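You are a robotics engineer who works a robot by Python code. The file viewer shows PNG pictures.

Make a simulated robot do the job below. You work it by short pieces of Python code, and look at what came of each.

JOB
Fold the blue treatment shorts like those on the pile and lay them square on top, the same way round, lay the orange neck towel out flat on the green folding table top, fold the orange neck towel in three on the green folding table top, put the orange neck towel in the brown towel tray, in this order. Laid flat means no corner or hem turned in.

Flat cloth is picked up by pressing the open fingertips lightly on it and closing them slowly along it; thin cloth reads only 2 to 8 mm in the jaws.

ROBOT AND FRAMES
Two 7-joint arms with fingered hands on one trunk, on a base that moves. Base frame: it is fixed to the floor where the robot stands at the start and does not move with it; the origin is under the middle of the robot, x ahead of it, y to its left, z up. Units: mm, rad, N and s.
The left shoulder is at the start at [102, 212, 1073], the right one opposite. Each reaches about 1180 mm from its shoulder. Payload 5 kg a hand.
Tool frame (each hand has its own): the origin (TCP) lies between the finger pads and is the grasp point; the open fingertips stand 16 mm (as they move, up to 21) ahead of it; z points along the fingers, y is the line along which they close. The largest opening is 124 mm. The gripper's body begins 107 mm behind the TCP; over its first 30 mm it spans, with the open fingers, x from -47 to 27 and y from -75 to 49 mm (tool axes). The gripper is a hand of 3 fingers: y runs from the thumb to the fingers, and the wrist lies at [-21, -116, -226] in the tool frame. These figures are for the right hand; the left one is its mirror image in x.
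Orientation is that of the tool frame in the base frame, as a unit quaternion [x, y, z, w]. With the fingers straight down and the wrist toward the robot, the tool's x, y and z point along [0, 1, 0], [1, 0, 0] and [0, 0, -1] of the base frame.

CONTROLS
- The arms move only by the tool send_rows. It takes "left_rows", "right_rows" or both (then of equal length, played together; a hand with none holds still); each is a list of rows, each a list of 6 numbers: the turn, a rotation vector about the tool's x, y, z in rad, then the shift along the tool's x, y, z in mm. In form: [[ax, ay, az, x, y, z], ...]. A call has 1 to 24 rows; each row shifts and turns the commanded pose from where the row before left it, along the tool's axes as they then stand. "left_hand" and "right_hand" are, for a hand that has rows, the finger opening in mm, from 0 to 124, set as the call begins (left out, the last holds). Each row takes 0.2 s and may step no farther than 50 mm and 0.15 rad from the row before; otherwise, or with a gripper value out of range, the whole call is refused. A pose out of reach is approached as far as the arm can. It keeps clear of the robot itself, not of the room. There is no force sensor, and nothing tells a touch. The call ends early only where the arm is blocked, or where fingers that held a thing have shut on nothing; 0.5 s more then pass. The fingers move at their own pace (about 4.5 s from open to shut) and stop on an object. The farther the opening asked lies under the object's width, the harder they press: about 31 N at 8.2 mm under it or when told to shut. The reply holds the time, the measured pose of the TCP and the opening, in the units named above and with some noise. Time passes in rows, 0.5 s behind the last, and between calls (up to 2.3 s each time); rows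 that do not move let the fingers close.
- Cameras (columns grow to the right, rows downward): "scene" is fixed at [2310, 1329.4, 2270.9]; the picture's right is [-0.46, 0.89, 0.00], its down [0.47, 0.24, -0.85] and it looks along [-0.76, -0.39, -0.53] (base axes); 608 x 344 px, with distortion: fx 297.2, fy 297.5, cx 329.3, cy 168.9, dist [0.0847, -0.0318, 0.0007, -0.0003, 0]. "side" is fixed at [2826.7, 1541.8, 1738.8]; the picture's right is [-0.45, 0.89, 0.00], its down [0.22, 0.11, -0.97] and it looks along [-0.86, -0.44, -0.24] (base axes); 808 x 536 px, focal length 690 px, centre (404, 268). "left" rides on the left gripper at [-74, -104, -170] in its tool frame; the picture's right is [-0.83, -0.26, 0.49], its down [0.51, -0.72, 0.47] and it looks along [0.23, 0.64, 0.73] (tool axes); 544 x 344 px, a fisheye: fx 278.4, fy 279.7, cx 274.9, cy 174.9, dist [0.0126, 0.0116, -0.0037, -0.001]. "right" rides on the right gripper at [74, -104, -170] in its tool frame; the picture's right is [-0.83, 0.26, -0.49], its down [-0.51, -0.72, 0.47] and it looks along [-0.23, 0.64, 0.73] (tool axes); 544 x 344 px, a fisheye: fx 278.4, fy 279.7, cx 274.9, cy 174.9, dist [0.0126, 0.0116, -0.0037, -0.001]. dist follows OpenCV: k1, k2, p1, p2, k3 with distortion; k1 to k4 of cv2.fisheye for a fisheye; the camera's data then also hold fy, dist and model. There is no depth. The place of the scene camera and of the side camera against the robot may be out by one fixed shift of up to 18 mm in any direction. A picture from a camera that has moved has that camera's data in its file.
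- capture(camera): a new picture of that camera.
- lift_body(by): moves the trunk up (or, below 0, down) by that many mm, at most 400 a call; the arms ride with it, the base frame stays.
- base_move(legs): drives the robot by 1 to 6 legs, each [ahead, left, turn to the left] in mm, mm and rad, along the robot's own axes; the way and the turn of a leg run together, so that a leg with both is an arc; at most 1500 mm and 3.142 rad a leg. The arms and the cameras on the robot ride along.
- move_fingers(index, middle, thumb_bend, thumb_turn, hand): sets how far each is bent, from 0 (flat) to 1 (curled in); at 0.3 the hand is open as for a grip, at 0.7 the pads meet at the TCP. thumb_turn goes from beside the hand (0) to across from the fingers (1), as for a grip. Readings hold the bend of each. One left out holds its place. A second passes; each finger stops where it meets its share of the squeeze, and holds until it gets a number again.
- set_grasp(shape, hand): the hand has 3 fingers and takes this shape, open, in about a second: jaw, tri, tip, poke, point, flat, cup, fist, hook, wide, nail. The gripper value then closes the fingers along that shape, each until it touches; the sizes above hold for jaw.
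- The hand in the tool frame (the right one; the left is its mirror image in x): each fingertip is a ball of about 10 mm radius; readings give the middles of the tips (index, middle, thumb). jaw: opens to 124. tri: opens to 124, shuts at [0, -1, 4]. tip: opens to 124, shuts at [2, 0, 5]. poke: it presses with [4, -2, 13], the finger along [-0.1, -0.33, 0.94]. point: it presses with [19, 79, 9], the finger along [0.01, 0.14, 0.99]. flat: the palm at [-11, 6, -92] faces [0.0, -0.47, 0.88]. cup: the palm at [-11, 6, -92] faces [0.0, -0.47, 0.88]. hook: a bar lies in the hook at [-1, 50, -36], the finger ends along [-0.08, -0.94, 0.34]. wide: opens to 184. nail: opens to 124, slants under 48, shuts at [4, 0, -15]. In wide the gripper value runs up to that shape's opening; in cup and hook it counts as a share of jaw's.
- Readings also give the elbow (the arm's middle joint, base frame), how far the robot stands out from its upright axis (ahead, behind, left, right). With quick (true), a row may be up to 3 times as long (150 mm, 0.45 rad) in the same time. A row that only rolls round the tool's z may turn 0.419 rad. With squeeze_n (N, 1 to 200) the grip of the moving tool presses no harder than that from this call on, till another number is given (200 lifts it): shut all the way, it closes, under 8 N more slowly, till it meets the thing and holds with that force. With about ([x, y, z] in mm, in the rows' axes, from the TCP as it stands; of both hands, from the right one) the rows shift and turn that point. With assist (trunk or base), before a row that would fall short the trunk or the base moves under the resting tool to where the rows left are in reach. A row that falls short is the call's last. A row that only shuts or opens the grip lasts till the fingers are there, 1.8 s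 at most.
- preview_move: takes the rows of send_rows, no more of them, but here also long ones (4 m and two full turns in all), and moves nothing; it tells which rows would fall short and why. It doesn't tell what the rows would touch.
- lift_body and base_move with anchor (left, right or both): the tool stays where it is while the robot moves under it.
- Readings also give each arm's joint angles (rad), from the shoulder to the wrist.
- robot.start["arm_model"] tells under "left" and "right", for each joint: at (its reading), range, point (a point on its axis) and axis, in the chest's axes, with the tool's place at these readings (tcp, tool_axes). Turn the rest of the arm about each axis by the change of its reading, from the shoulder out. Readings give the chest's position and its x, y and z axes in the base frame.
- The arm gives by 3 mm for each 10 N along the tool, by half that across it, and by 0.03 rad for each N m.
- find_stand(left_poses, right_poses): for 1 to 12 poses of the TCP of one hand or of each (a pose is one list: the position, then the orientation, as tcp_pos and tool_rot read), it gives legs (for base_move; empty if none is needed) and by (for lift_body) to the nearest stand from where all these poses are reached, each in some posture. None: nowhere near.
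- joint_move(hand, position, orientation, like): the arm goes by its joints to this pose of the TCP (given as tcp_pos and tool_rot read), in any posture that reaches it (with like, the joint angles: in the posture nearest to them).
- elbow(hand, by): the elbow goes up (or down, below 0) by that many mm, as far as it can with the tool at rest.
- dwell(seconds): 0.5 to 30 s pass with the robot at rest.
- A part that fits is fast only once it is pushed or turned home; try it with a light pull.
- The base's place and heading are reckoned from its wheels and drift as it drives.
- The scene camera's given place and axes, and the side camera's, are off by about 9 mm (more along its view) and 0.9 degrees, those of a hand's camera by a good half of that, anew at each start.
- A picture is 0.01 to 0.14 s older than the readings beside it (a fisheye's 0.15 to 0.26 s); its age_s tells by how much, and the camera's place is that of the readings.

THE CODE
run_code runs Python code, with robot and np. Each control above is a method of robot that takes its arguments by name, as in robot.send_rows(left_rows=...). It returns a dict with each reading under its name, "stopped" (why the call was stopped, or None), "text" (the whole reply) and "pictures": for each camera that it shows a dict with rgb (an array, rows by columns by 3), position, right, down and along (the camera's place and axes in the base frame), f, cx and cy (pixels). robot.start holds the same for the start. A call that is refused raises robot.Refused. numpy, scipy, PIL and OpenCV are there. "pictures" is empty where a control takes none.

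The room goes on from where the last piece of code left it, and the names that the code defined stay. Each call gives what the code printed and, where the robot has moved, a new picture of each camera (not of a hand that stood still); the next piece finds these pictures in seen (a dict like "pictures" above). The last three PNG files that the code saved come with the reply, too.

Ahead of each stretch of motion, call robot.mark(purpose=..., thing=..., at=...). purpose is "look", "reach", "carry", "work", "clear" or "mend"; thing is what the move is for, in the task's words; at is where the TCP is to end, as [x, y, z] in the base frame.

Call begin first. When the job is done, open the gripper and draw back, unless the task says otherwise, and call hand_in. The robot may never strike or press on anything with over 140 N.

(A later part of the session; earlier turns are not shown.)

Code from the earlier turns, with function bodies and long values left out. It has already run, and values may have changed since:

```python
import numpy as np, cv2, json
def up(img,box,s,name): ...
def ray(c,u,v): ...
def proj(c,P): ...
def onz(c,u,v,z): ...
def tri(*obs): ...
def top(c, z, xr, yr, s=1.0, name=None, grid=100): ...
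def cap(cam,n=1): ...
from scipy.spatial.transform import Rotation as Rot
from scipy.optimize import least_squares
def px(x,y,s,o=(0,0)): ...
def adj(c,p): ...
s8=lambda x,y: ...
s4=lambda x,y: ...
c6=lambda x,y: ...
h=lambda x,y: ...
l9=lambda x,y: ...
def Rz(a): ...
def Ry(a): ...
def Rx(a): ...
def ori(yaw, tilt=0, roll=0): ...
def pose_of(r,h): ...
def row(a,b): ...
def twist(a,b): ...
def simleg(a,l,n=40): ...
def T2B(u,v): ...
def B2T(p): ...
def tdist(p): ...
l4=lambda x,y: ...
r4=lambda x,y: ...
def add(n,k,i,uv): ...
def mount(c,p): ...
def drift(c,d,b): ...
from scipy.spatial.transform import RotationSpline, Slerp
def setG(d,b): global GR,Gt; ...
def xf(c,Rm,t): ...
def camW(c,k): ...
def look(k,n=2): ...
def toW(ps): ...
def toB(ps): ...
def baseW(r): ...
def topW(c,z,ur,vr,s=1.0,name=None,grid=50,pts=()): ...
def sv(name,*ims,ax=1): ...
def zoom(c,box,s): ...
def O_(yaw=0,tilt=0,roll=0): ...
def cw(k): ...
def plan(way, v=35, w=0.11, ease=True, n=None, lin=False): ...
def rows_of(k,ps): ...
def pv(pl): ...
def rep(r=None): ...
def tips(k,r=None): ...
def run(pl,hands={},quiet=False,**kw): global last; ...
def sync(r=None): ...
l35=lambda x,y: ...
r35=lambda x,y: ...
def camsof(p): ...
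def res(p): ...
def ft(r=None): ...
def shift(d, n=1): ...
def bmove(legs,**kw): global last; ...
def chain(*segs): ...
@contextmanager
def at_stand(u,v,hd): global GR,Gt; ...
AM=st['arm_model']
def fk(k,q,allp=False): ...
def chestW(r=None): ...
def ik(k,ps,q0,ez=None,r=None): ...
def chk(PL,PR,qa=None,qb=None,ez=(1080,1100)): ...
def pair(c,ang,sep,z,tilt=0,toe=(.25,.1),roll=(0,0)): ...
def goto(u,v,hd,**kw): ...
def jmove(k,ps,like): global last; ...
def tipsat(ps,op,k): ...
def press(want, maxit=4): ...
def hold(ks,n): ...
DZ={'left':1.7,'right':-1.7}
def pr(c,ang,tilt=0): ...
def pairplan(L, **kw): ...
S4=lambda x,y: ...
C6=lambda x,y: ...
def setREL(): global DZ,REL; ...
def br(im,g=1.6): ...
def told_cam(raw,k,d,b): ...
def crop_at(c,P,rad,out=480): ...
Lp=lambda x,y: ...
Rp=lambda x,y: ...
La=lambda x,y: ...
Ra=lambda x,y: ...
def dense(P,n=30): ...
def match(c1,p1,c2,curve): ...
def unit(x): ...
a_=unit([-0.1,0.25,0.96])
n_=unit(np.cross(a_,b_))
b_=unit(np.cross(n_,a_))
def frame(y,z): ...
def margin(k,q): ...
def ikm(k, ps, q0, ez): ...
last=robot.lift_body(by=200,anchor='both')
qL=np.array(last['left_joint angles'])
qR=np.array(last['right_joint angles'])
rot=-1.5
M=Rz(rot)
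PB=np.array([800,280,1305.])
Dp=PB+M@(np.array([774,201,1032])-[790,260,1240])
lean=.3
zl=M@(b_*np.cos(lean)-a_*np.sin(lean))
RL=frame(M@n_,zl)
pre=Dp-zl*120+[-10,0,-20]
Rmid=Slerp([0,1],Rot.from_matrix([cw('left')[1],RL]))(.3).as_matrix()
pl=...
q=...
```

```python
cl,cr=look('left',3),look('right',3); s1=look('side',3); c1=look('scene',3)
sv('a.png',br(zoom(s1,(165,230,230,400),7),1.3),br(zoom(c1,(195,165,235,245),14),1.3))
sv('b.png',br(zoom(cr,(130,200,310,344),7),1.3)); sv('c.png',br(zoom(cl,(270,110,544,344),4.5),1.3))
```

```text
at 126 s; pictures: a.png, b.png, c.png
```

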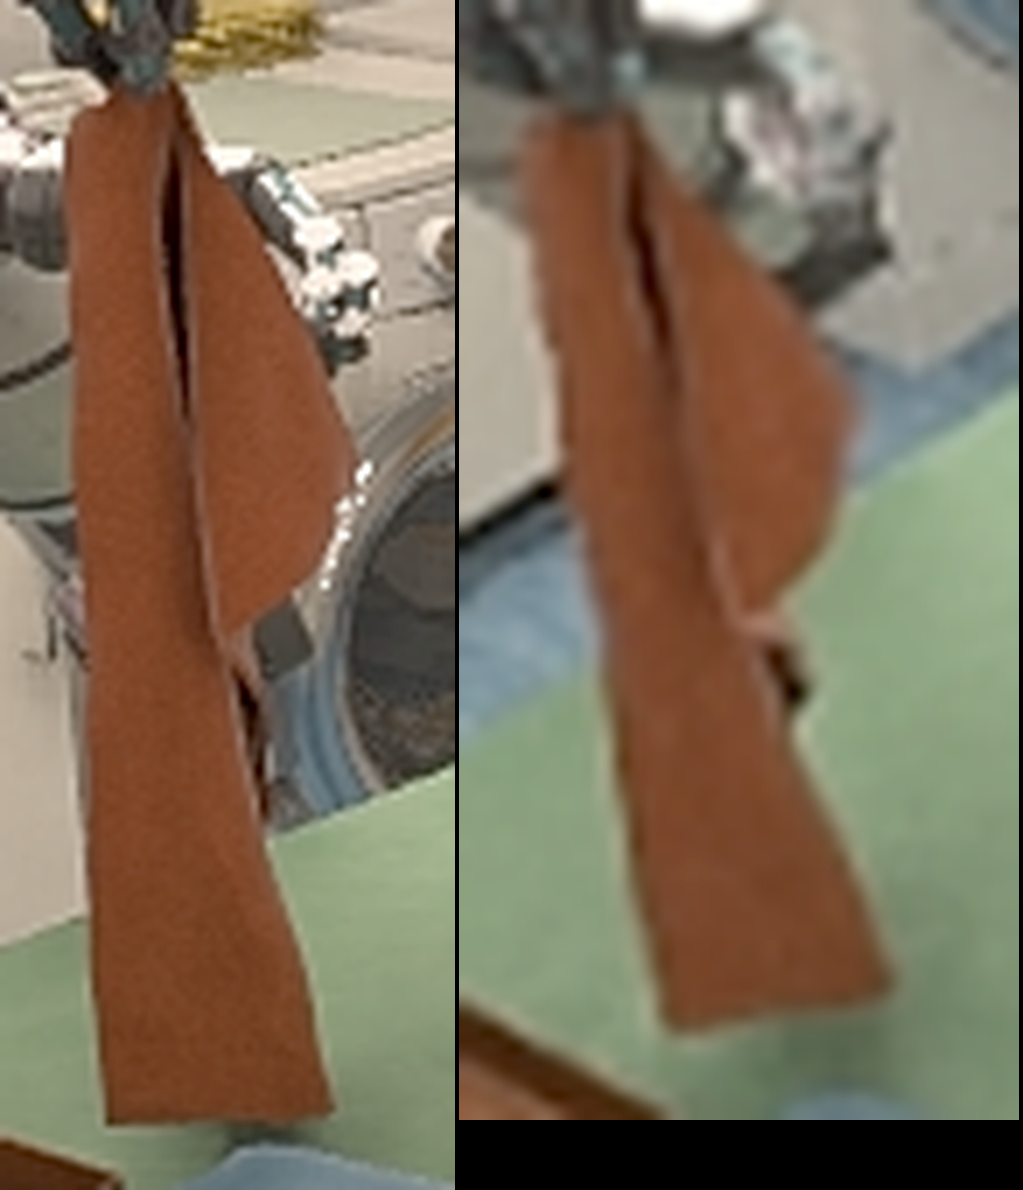

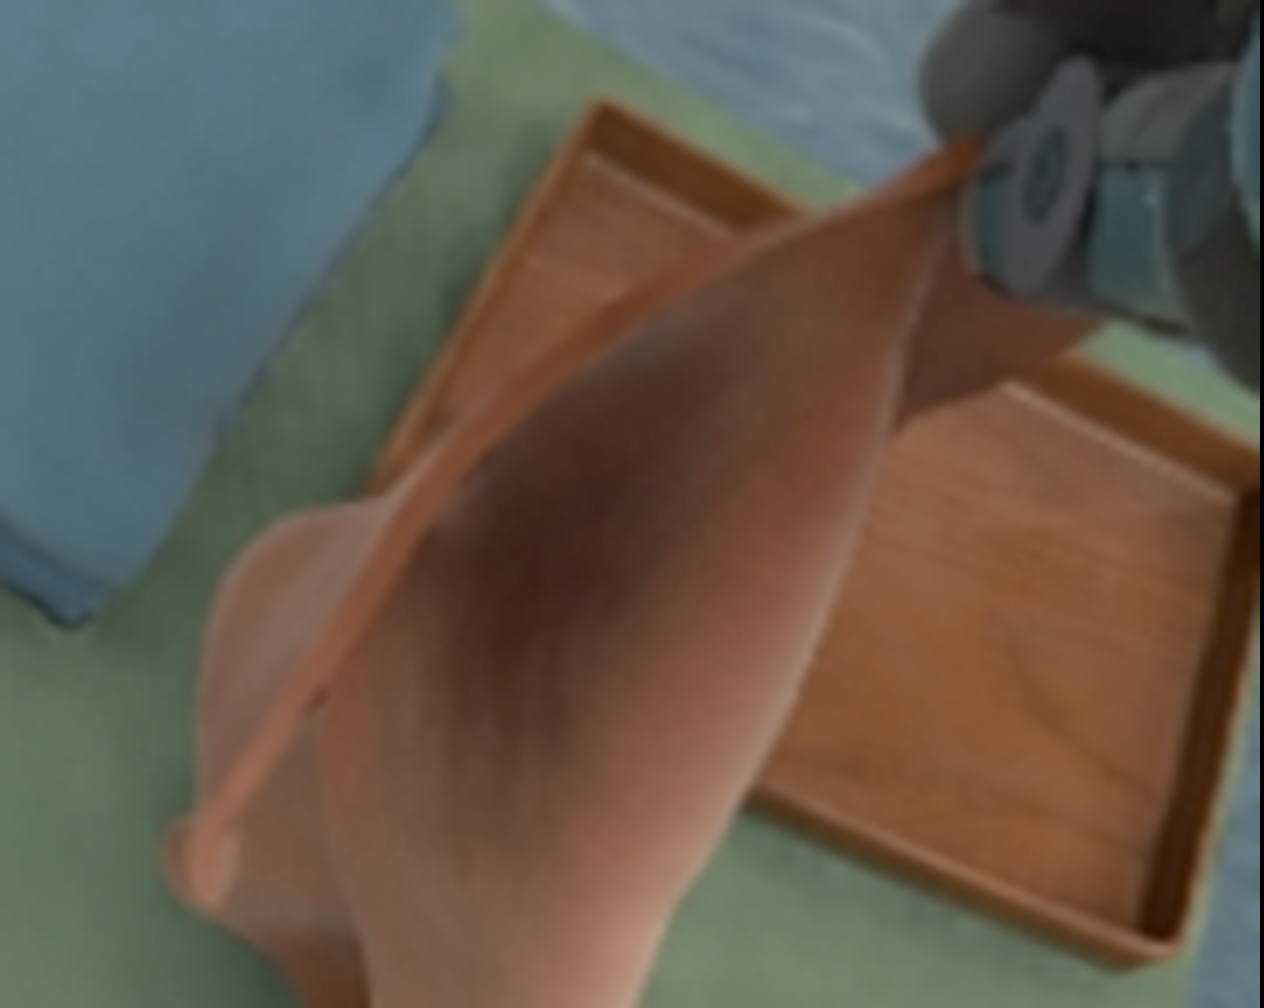

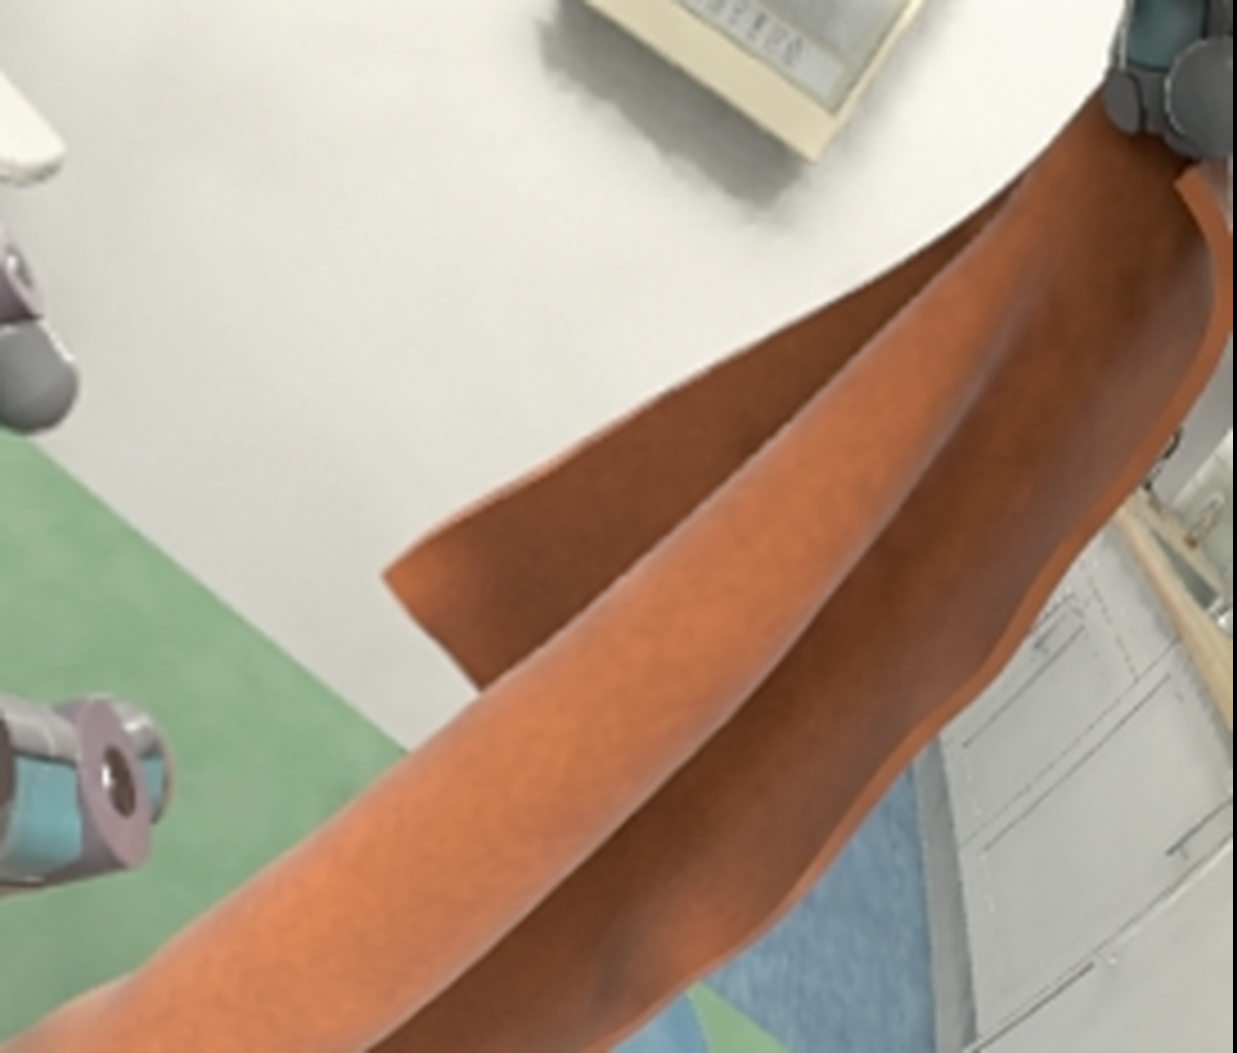

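```python
Sa=lambda x,y:px(x,y,7,(165,230)); Ca=lambda x,y:px(x-459,y,14,(195,165)); Ra=lambda x,y:px(x,y,7,(130,200)); La=lambda x,y:px(x,y,4.5,(270,110))
print('D',tri((cl,*La(383,575)),(cr,*Ra(205,900)),(s1,*Sa(357,470))),tri((cl,*La(383,575)),(cr,*Ra(205,900))),tri((s1,*Sa(357,470)),(c1,*Ca(860,405))))
print('E',tri((s1,*Sa(222,642)),(c1,*Ca(745,625))),tri((s1,*Sa(222,642)),(cr,*Ra(300,520))))
hemR=dense([Ra(*q) for q in [(965,160),(750,250),(550,390),(420,520),(310,690),(205,860),(195,900)]],300)
for q in [(1000,190),(800,320),(600,430),(450,520)]: print('hem',match(cl,La(*q),cr,hemR))
edgR=dense([Ra(*q) for q in [(200,860),(200,740),(210,630),(250,550),(320,515),(385,495)]],300)
for q in [(345,510),(325,555),(295,590),(260,618)]: print('edge',match(s1,Sa(*q),cr,edgR))
print('bottom',tri((s1,*Sa(108,1122)),(c1,*Ca(672,1035))),tri((s1,*Sa(332,1110)),(c1,*Ca(897,992))))
print(tips('right'))
```

```text
D (array([ 732.5,  323.6, 1110. ]), [5.1, 4.1, 4.6]) (array([ 733.6,  327.7, 1101.9]), [0.7, 0.7]) (array([ 719.6,  305.4, 1109. ]), [1.8, 1.8])
E (array([ 817. ,  323.9, 1055.7]), [2.1, 2.1]) (array([ 829.8,  343.6, 1062.3]), [5.4, 5.4])
hem ((array([ 789. ,  309.4, 1266.3]), [0.1, 0.1]), array([229., 240.]))
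hem ((array([ 773.3,  323.8, 1217.4]), [0.0, 0.0]), array([193., 270.]))
hem ((array([ 752.8,  328.1, 1167.8]), [0.1, 0.1]), array([172., 301.]))
hem ((array([ 737.9,  330.8, 1124.3]), [0.1, 0.1]), array([159., 320.]))
edge ((array([ 758.4,  340.8, 1105. ]), [0.0, 0.0]), array([158., 306.]))
edge ((array([ 779.3,  348.9, 1090.7]), [0.0, 0.0]), array([159., 293.]))
edge ((array([ 801.4,  352.7, 1081. ]), [0.0, 0.0]), array([163., 281.]))
edge ((array([ 818.5,  348.4, 1072. ]), [0.0, 0.0]), array([170., 275.]))
bottom (array([877. , 292. , 840.5]), [0.9, 0.9]) (array([796.6, 347.2, 828.7]), [0.8, 0.8])
[[ 805.65   289.469 1302.467]
 [ 800.547  265.462 1303.721]
 [ 795.189  277.609 1303.615]]
at 126 s; pictures: none, as the robot has not moved
```

```python
Dn=np.array([733.5,327.5,1103]); a_=unit([.33,0,.94]); b_=unit([.87,.44,-.2]); n_=unit(np.cross(a_,b_)); b_=unit(np.cross(n_,a_)); print(a_,b_,n_)
lean=.25; zl=b_*np.cos(lean)-a_*np.sin(lean); RL=frame(n_,zl); G_=Dn+b_*20+a_*19
tp=tipsat((G_,RL),34,'left'); print(G_,np.round(tp))
sv('a.png',topW(cr,1112,(660,880),(220,400),3.5,grid=20,pts=tp+[Dn]),topW(cl,1112,(660,880),(220,400),3.5,grid=20,pts=tp+[Dn]))
print(cl['position'],cr['position'])
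pre=G_-zl*65
pl=plan({'left':[((662,260,1150),Slerp([0,1],Rot.from_matrix([cw('left')[1],RL]))(.6).as_matrix()),(pre,RL),(G_,RL)]},v=22,w=.08); pv(pl)
```

```text
[0.331 0.    0.944] [ 0.845  0.444 -0.297] [-0.419  0.896  0.147]
[ 756.699  336.387 1114.992] [[ 754.  364. 1124.]
 [ 741.  361. 1103.]
 [ 771.  314. 1109.]]
[ 719.252   44.045 1266.252] [ 657.617  324.676 1457.265]
13 rows: every row is in reach
at 127 s; pictures: scene, side, a.png
```

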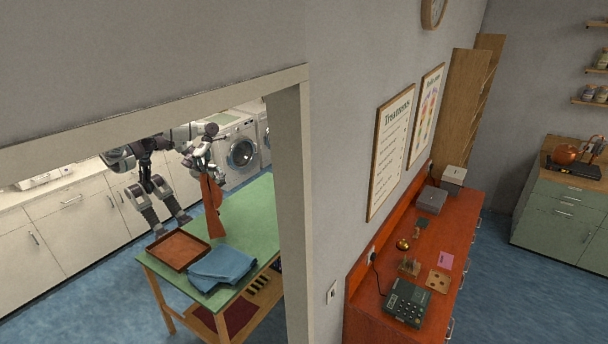

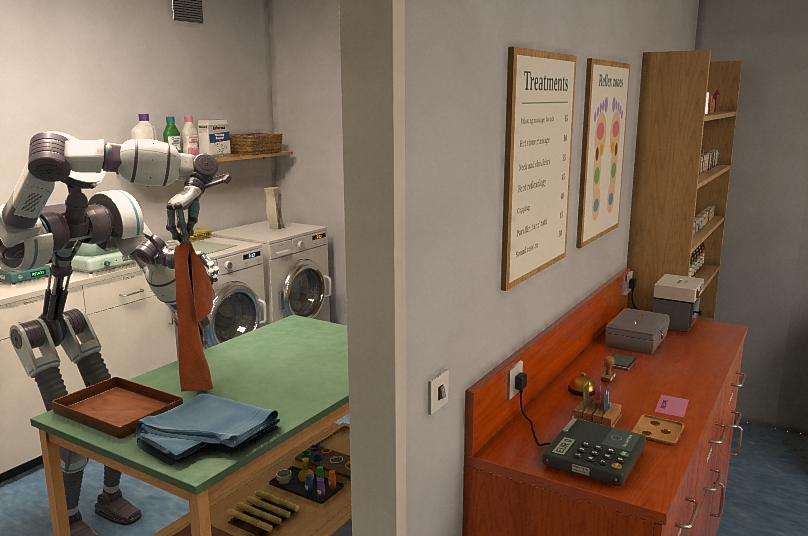

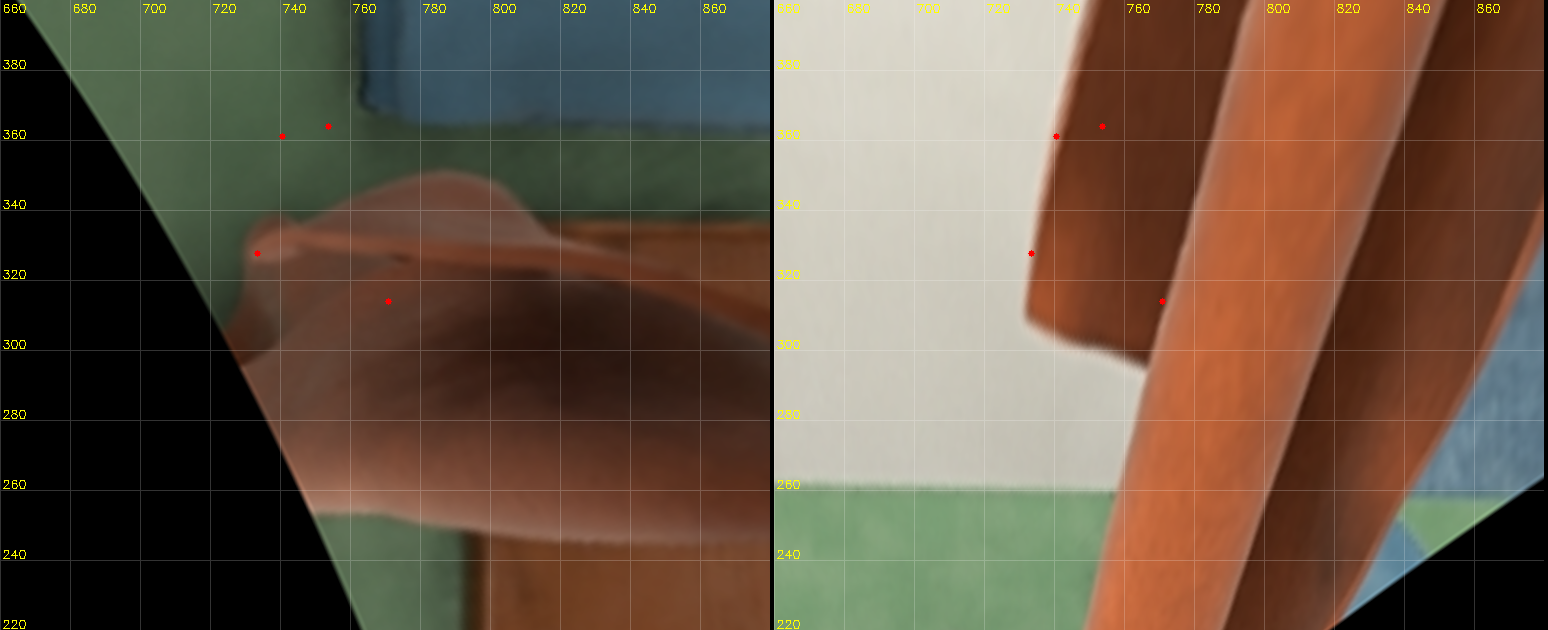

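```python
robot.mark(purpose='reach',thing='orange neck towel',at=list(toB((G_,np.eye(3)))[0]))
pl=plan({'left':[((668,255,1148),Slerp([0,1],Rot.from_matrix([cw('left')[1],RL]))(.6).as_matrix()),(G_-zl*62,RL)]},v=22,w=.08)
run(pl,{'left':38})
cl,cr=look('left',1),look('right',1)
def mk(c,pts,col=(0,255,255)):
    c=dict(c); im=c['rgb'].copy()
    for q in pts:
        uv=proj(c,q); cv2.circle(im,(int(round(uv[0])),int(round(uv[1]))),1,col,-1)
    c['rgb']=im; return c
sv('a.png',br(zoom(mk(cl,[Dn,G_]),(220,120,440,344),4),1.3),br(zoom(mk(cr,[Dn,G_]),(90,200,310,344),4),1.3))
```

```text
left W [ 711.6  309.2 1148.2] err [ 0.6 -0.5  0.9] rot [-0.001  0.003 -0.004] grip 37.7 tips z [1157.5 1135.7 1141.9] elbow z 925.0
right W [ 799.7  279.4 1306. ] err [-0.3 -0.6  1. ] rot [ 0.002 -0.005  0.003] grip 0.0 tips z [1302.  1303.2 1303.1] elbow z 1562.9
t 129.2 stopped None base [ 733.954 -469.853    1.567] chest z 1277.4
at 129 s; pictures: scene, left, side, a.png
```

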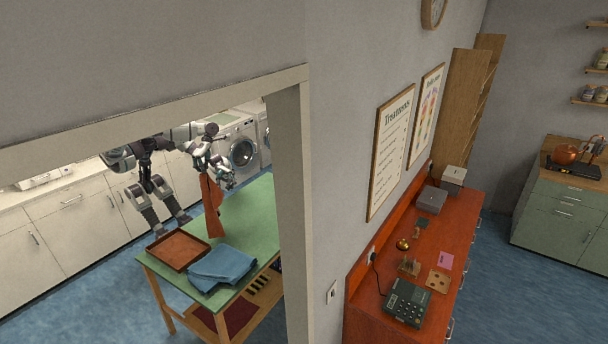

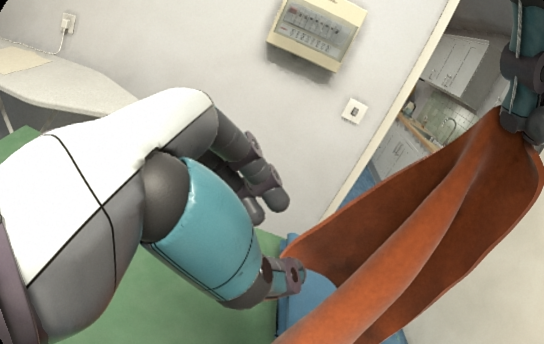

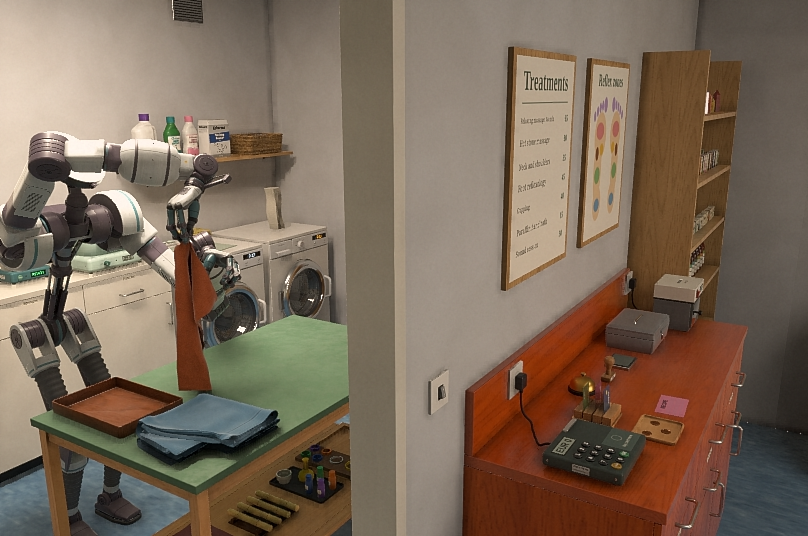

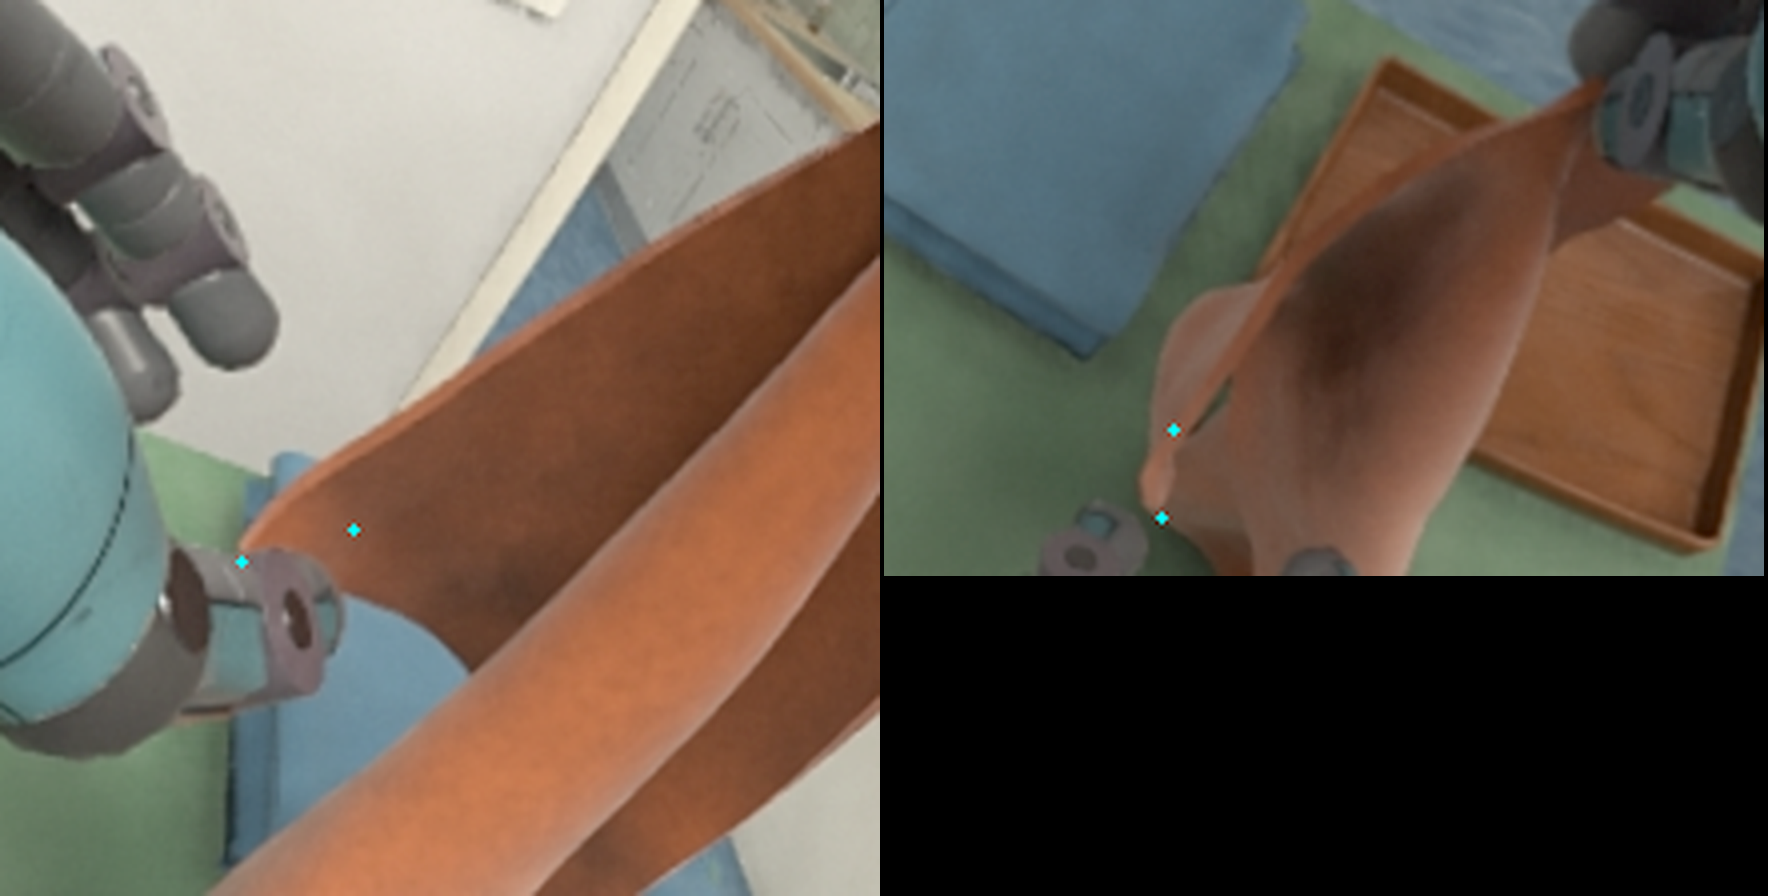

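```python
G2=G_+a_*3+b_*2+n_*2
run(plan({'left':[(G2,RL)]},v=16),quiet=True)
cl,cr=look('left',1),look('right',1); a=np.hstack([br(zoom(cl,(220,130,440,320),4),1.3),br(zoom(cr,(90,154,310,344),4),1.3)])
run(hold(['left'],7),{'left':0}); ft()
cl,cr=look('left',1),look('right',1)
sv('a.png',a,np.hstack([br(zoom(cl,(220,130,440,320),4),1.3),br(zoom(cr,(90,154,310,344),4),1.3)]),ax=0)
```

```text
left W [ 758.8  338.2 1118.7] err [ 0.3 -0.9  1.2] rot [ 0.002  0.004 -0.002] grip 0.0 tips z [1124.5 1105.  1115.1] elbow z 917.1
right W [ 799.7  279.3 1305.8] err [-0.3 -0.7  0.8] rot [ 0.001 -0.004  0.002] grip 0.0 tips z [1301.8 1303.  1302.9] elbow z 1562.9
t 134.6 stopped None base [ 733.954 -469.853    1.567] chest z 1278.0
left [[-9.4, 7.0, 6.0], [14.9, 3.0, 3.2], [-1.0, -13.4, 4.6]] [0.69, 0.72, 0.7, 1.0]
right [[9.3, 6.1, 6.4], [-13.8, -0.4, 1.1], [-1.3, -4.8, 1.9]] [0.7, 0.73, 0.7, 1.0]
at 135 s; pictures: scene, left, side, a.png
```

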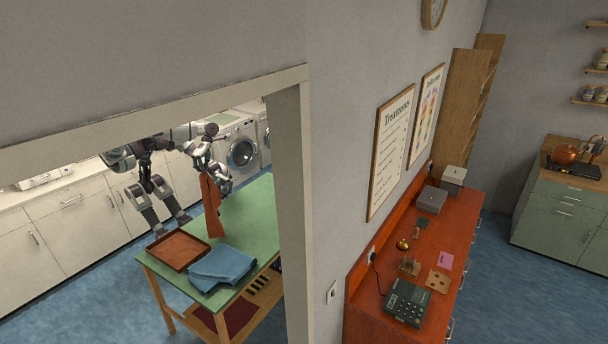

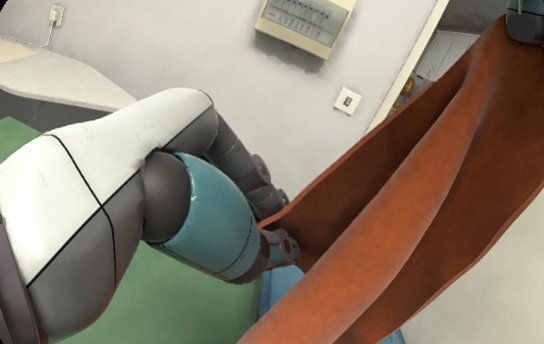

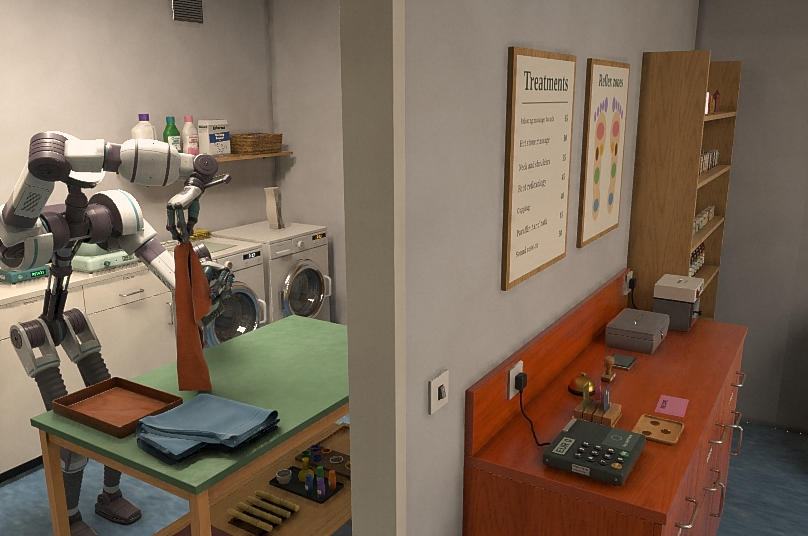

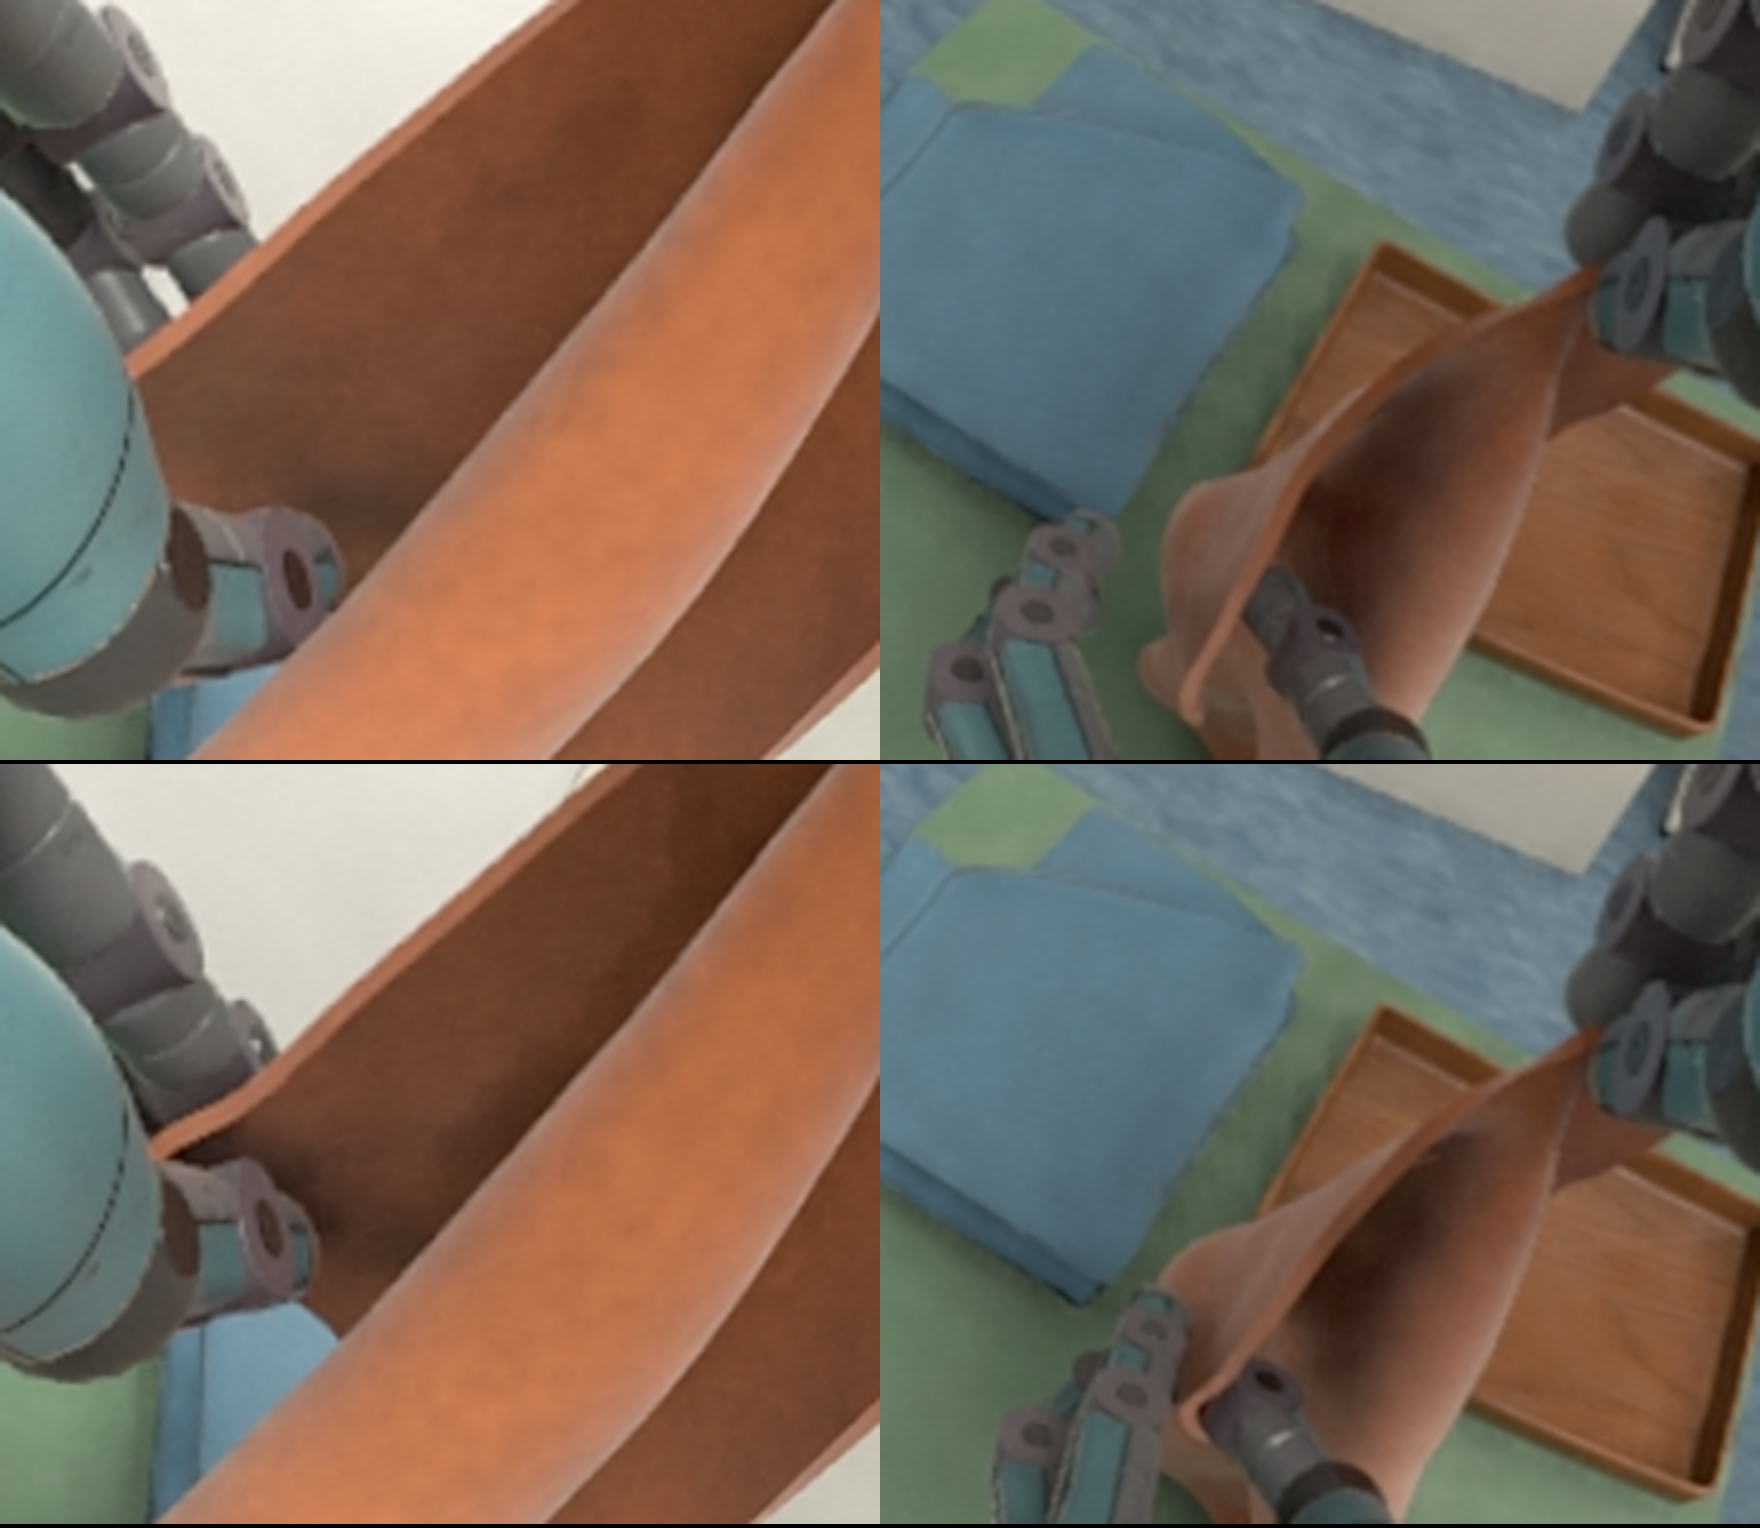

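```python
robot.mark(purpose='work',thing='orange neck towel',at=list(toB(((720,150,830),np.eye(3)))[0]))
def sl(A,B,s): return Slerp([0,1],Rot.from_matrix([A,B]))(s).as_matrix()
RLf=O_(0,.3)@Rz(.18); RRf=O_(0,.3)@Rz(-.18); RL0,RR0=cw('left')[1],cw('right')[1]
pl=plan({'left':[((700,335,1172),sl(RL0,RLf,.25)),((640,322,1245),sl(RL0,RLf,.6)),((603,310,1335),RLf)],
         'right':[((802,288,1322),sl(RR0,RRf,.35)),((802,300,1332),sl(RR0,RRf,.7)),((802,310,1338),RRf)]},v=22,w=.08)
print([round(np.linalg.norm(a[0]-b[0])) for a,b in zip(pl['left'],pl['right'])])
if pv(pl):
    run(pl); ft(); print(last['left_joint angles'],last['right_joint angles'])
    cl,cr=look('left'),look('right'); s1=look('side',1); c1=look('scene',1)
    sv('a.png',br(zoom(s1,(150,200,300,410),5),1.2),br(zoom(c1,(180,130,280,250),8),1.2))
```

```text
[200, 199, 197, 195, 193, 191, 189, 188, 186, 185, 184, 184, 184, 184, 185, 185, 186, 187, 189, 192, 195, 198, 199]
23 rows: every row is in reach
left W [ 603.9  309.3 1336.4] err [ 0.9 -0.7  1.4] rot [ 0.002  0.004 -0.   ] grip 0.0 tips z [1332.2 1335.1 1328.5] elbow z 1201.9
right W [ 801.4  309.4 1339.5] err [-0.6 -0.6  1.5] rot [0.005 0.006 0.001] grip 0.0 tips z [1334.8 1339.  1336.3] elbow z 1481.9
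t 139.7 stopped None base [ 733.954 -469.853    1.567] chest z 1277.6
left [[-9.4, 7.0, 6.0], [14.9, 3.0, 3.2], [-1.7, -11.7, 4.6]] [0.68, 0.72, 0.7, 1.0]
right [[9.3, 6.1, 6.4], [-13.8, -0.4, 1.1], [-1.3, -4.8, 1.9]] [0.7, 0.73, 0.7, 1.0]
[1.766, 0.572, -0.661, 1.883, 0.787, -1.74, 0.613] [2.592, 0.695, -1.777, 1.859, 1.211, -1.141, 1.103]
at 140 s; pictures: scene, right, left, side, a.png
```

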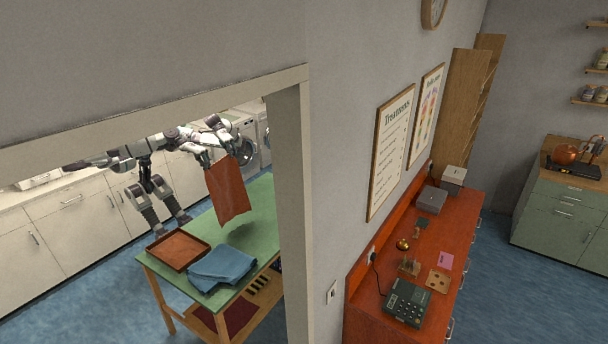

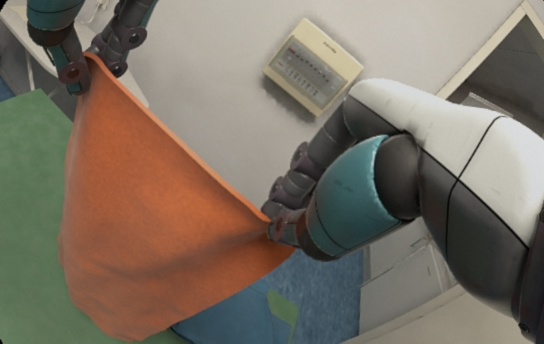

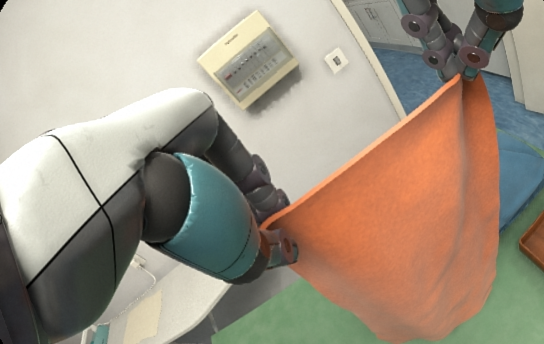

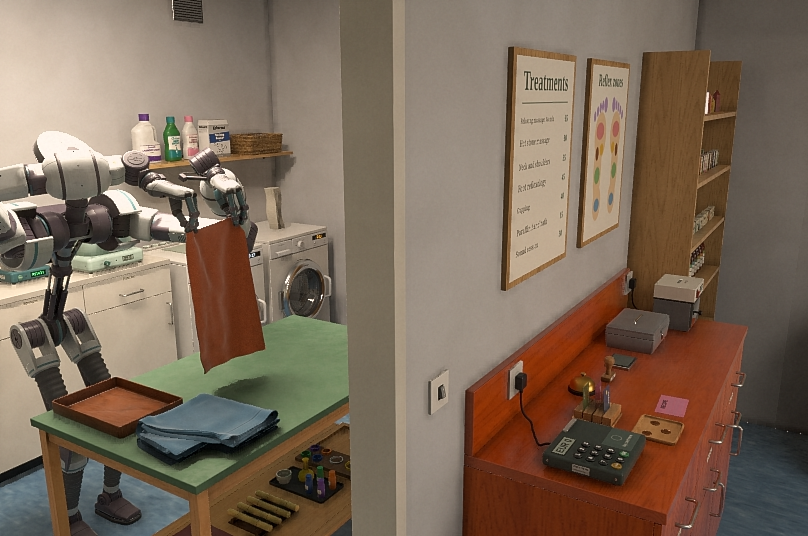

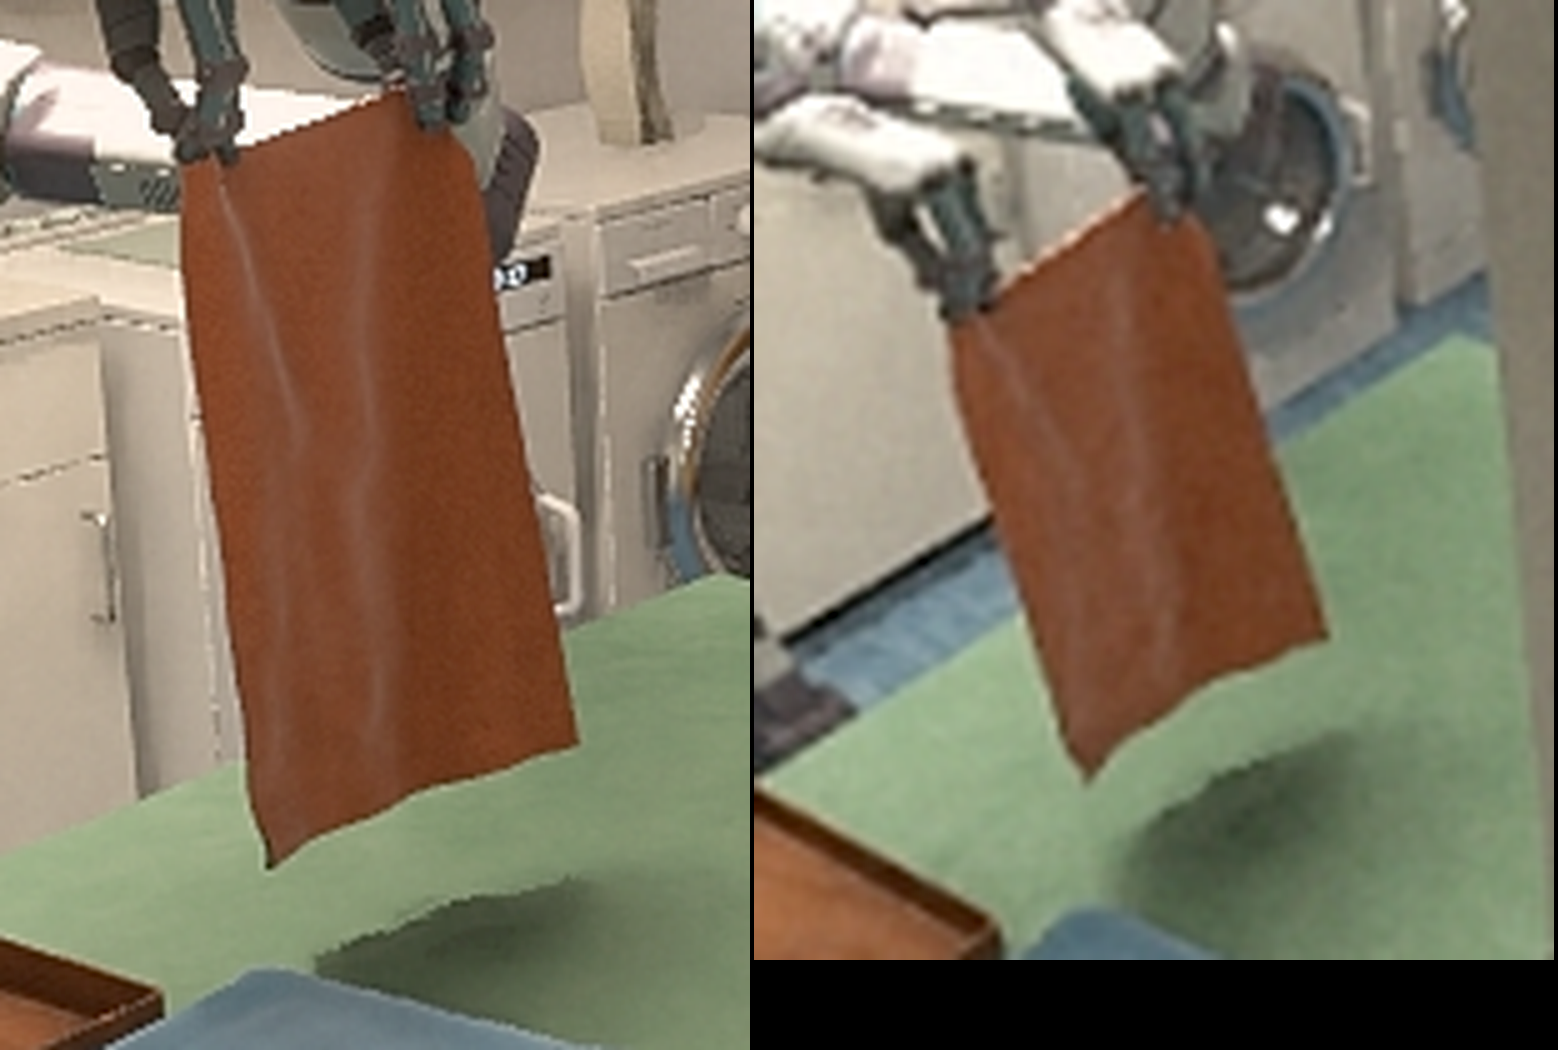

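```python
Sa=lambda x,y:px(x,y,5,(150,200)); Ca=lambda x,y:px(x-754,y,8,(180,130))
print(tri((s1,*Sa(268,870)),(c1,*Ca(1087,785))),tri((s1,*Sa(580,742)),(c1,*Ca(1330,637))))
c0,a0=setREL(); print(c0,a0,DZ)
def laypath(U):
    return [((U,520,1325),0,.05),((U,650,1290),0,.1),((U,700,1245),0,.12),((U,665,1215),0,.12),((U,560,1185),0,.12),((U,400,1060),0,.15),((U,250,915),0,.2),((U,165,842),0,.25)]
for stand in[(625,-400,0),(625,-370,0),(625,-340,0)]:
    with at_stand(*stand): print(stand); pv(pairplan(laypath(595),v=35))
```

```text
(array([784.3, 297.1, 863.4]), [0.8, 0.8]) (array([558.2, 358.5, 891.3]), [1.2, 1.2])
[ 702.5  310.  1336.5] 2.85645320908583e-16 {'left': np.float64(-1.5), 'right': np.float64(1.5)}
(625, -400, 0)
32 rows: every row is in reach
(625, -370, 0)
31 rows: every row is in reach
(625, -340, 0)
30 rows: every row is in reach
at 142 s; pictures: scene, side
```

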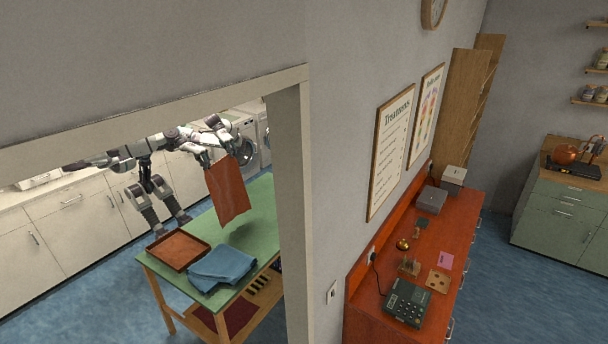

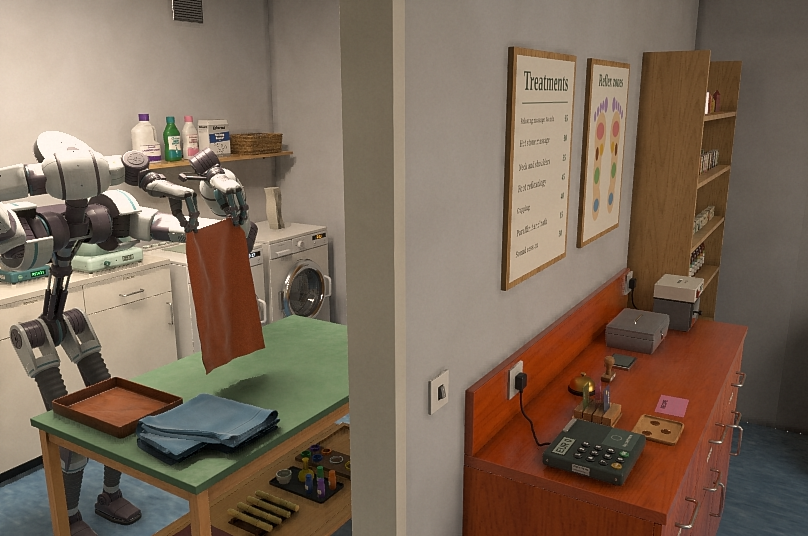

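```python
goto(665,-370,0)
c0,a0=setREL(); print(c0,a0)
def lay(U):
    base=[((U,580,1328),0,.05,(0,-18)),((U,705,1295),0,.12,(0,-22)),((U,748,1243),0,.15,(0,-22)),((U,718,1202),0,.15,(3,-21)),((U,600,1165),0,.15,(7,-19)),((U,420,1040),0,.18,(14,-14)),((U,255,910),0,.25,(20,-6)),((U,185,862),0,.3,(22,-2))]
    ws={'left':[],'right':[]}
    for c,an,tl_,(dv,dz) in base:
        P=pr(c,an,tl_); ws['right'].append((P['right'][0]+[0,-dv/2,-dz/2],P['right'][1])); ws['left'].append((P['left'][0]+[0,dv/2,dz/2],P['left'][1]))
    return ws
pl=plan(lay(635),v=32,w=.08)
if pv(pl):
    run(pl); ft()
    cl,cr=look('left'),look('right'); s1=look('side',1); c1=look('scene',1)
    sv('a.png',br(zoom(s1,(150,290,350,430),7),1.1))
    sv('b.png',topW(cl,803,(450,850),(100,720),1.6),topW(cr,803,(450,850),(100,720),1.6))
```

```text
leg [99.726 69.138  0.004]
left W [ 529.   407.3 1336.9] err [1.2 3.  1.9] rot [ 0.002  0.003 -0.007] grip 0.0 tips z [1332.7 1335.6 1329. ] elbow z 1200.9
right W [ 726.5  408.9 1339.7] err [-0.3  2.   1.7] rot [ 0.007  0.008 -0.007] grip 0.0 tips z [1335.  1339.2 1336.5] elbow z 1481.9
t 146.3 stopped None base [ 668.846 -373.754    1.58 ] chest z 1277.7
[ 627.708  408.132 1338.3  ] 0.008056987973653965
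36 rows: every row is in reach
left W [535.9 194.  859.3] err [-0.3 -2.  -0.3] rot [-0.002 -0.001  0.002] grip 0.0 tips z [857.4 859.9 848.8] elbow z 944.1
right W [734.1 172.4 865. ] err [ 0.3 -1.6  0.6] rot [-0.006  0.002 -0.002] grip 0.0 tips z [862.3 865.1 859.7] elbow z 1146.1
t 155.3 stopped None base [ 668.846 -373.754    1.58 ] chest z 1276.6
left [[-7.6, 6.8, 5.9], [14.9, 3.0, 3.2], [-1.7, -11.7, 4.6]] [0.68, 0.72, 0.7, 1.0]
right [[9.3, 6.1, 6.4], [-13.8, -0.4, 1.1], [-0.5, -5.0, 3.1]] [0.7, 0.73, 0.7, 1.0]
at 156 s; pictures: scene, right, left, side, a.png, b.png
```

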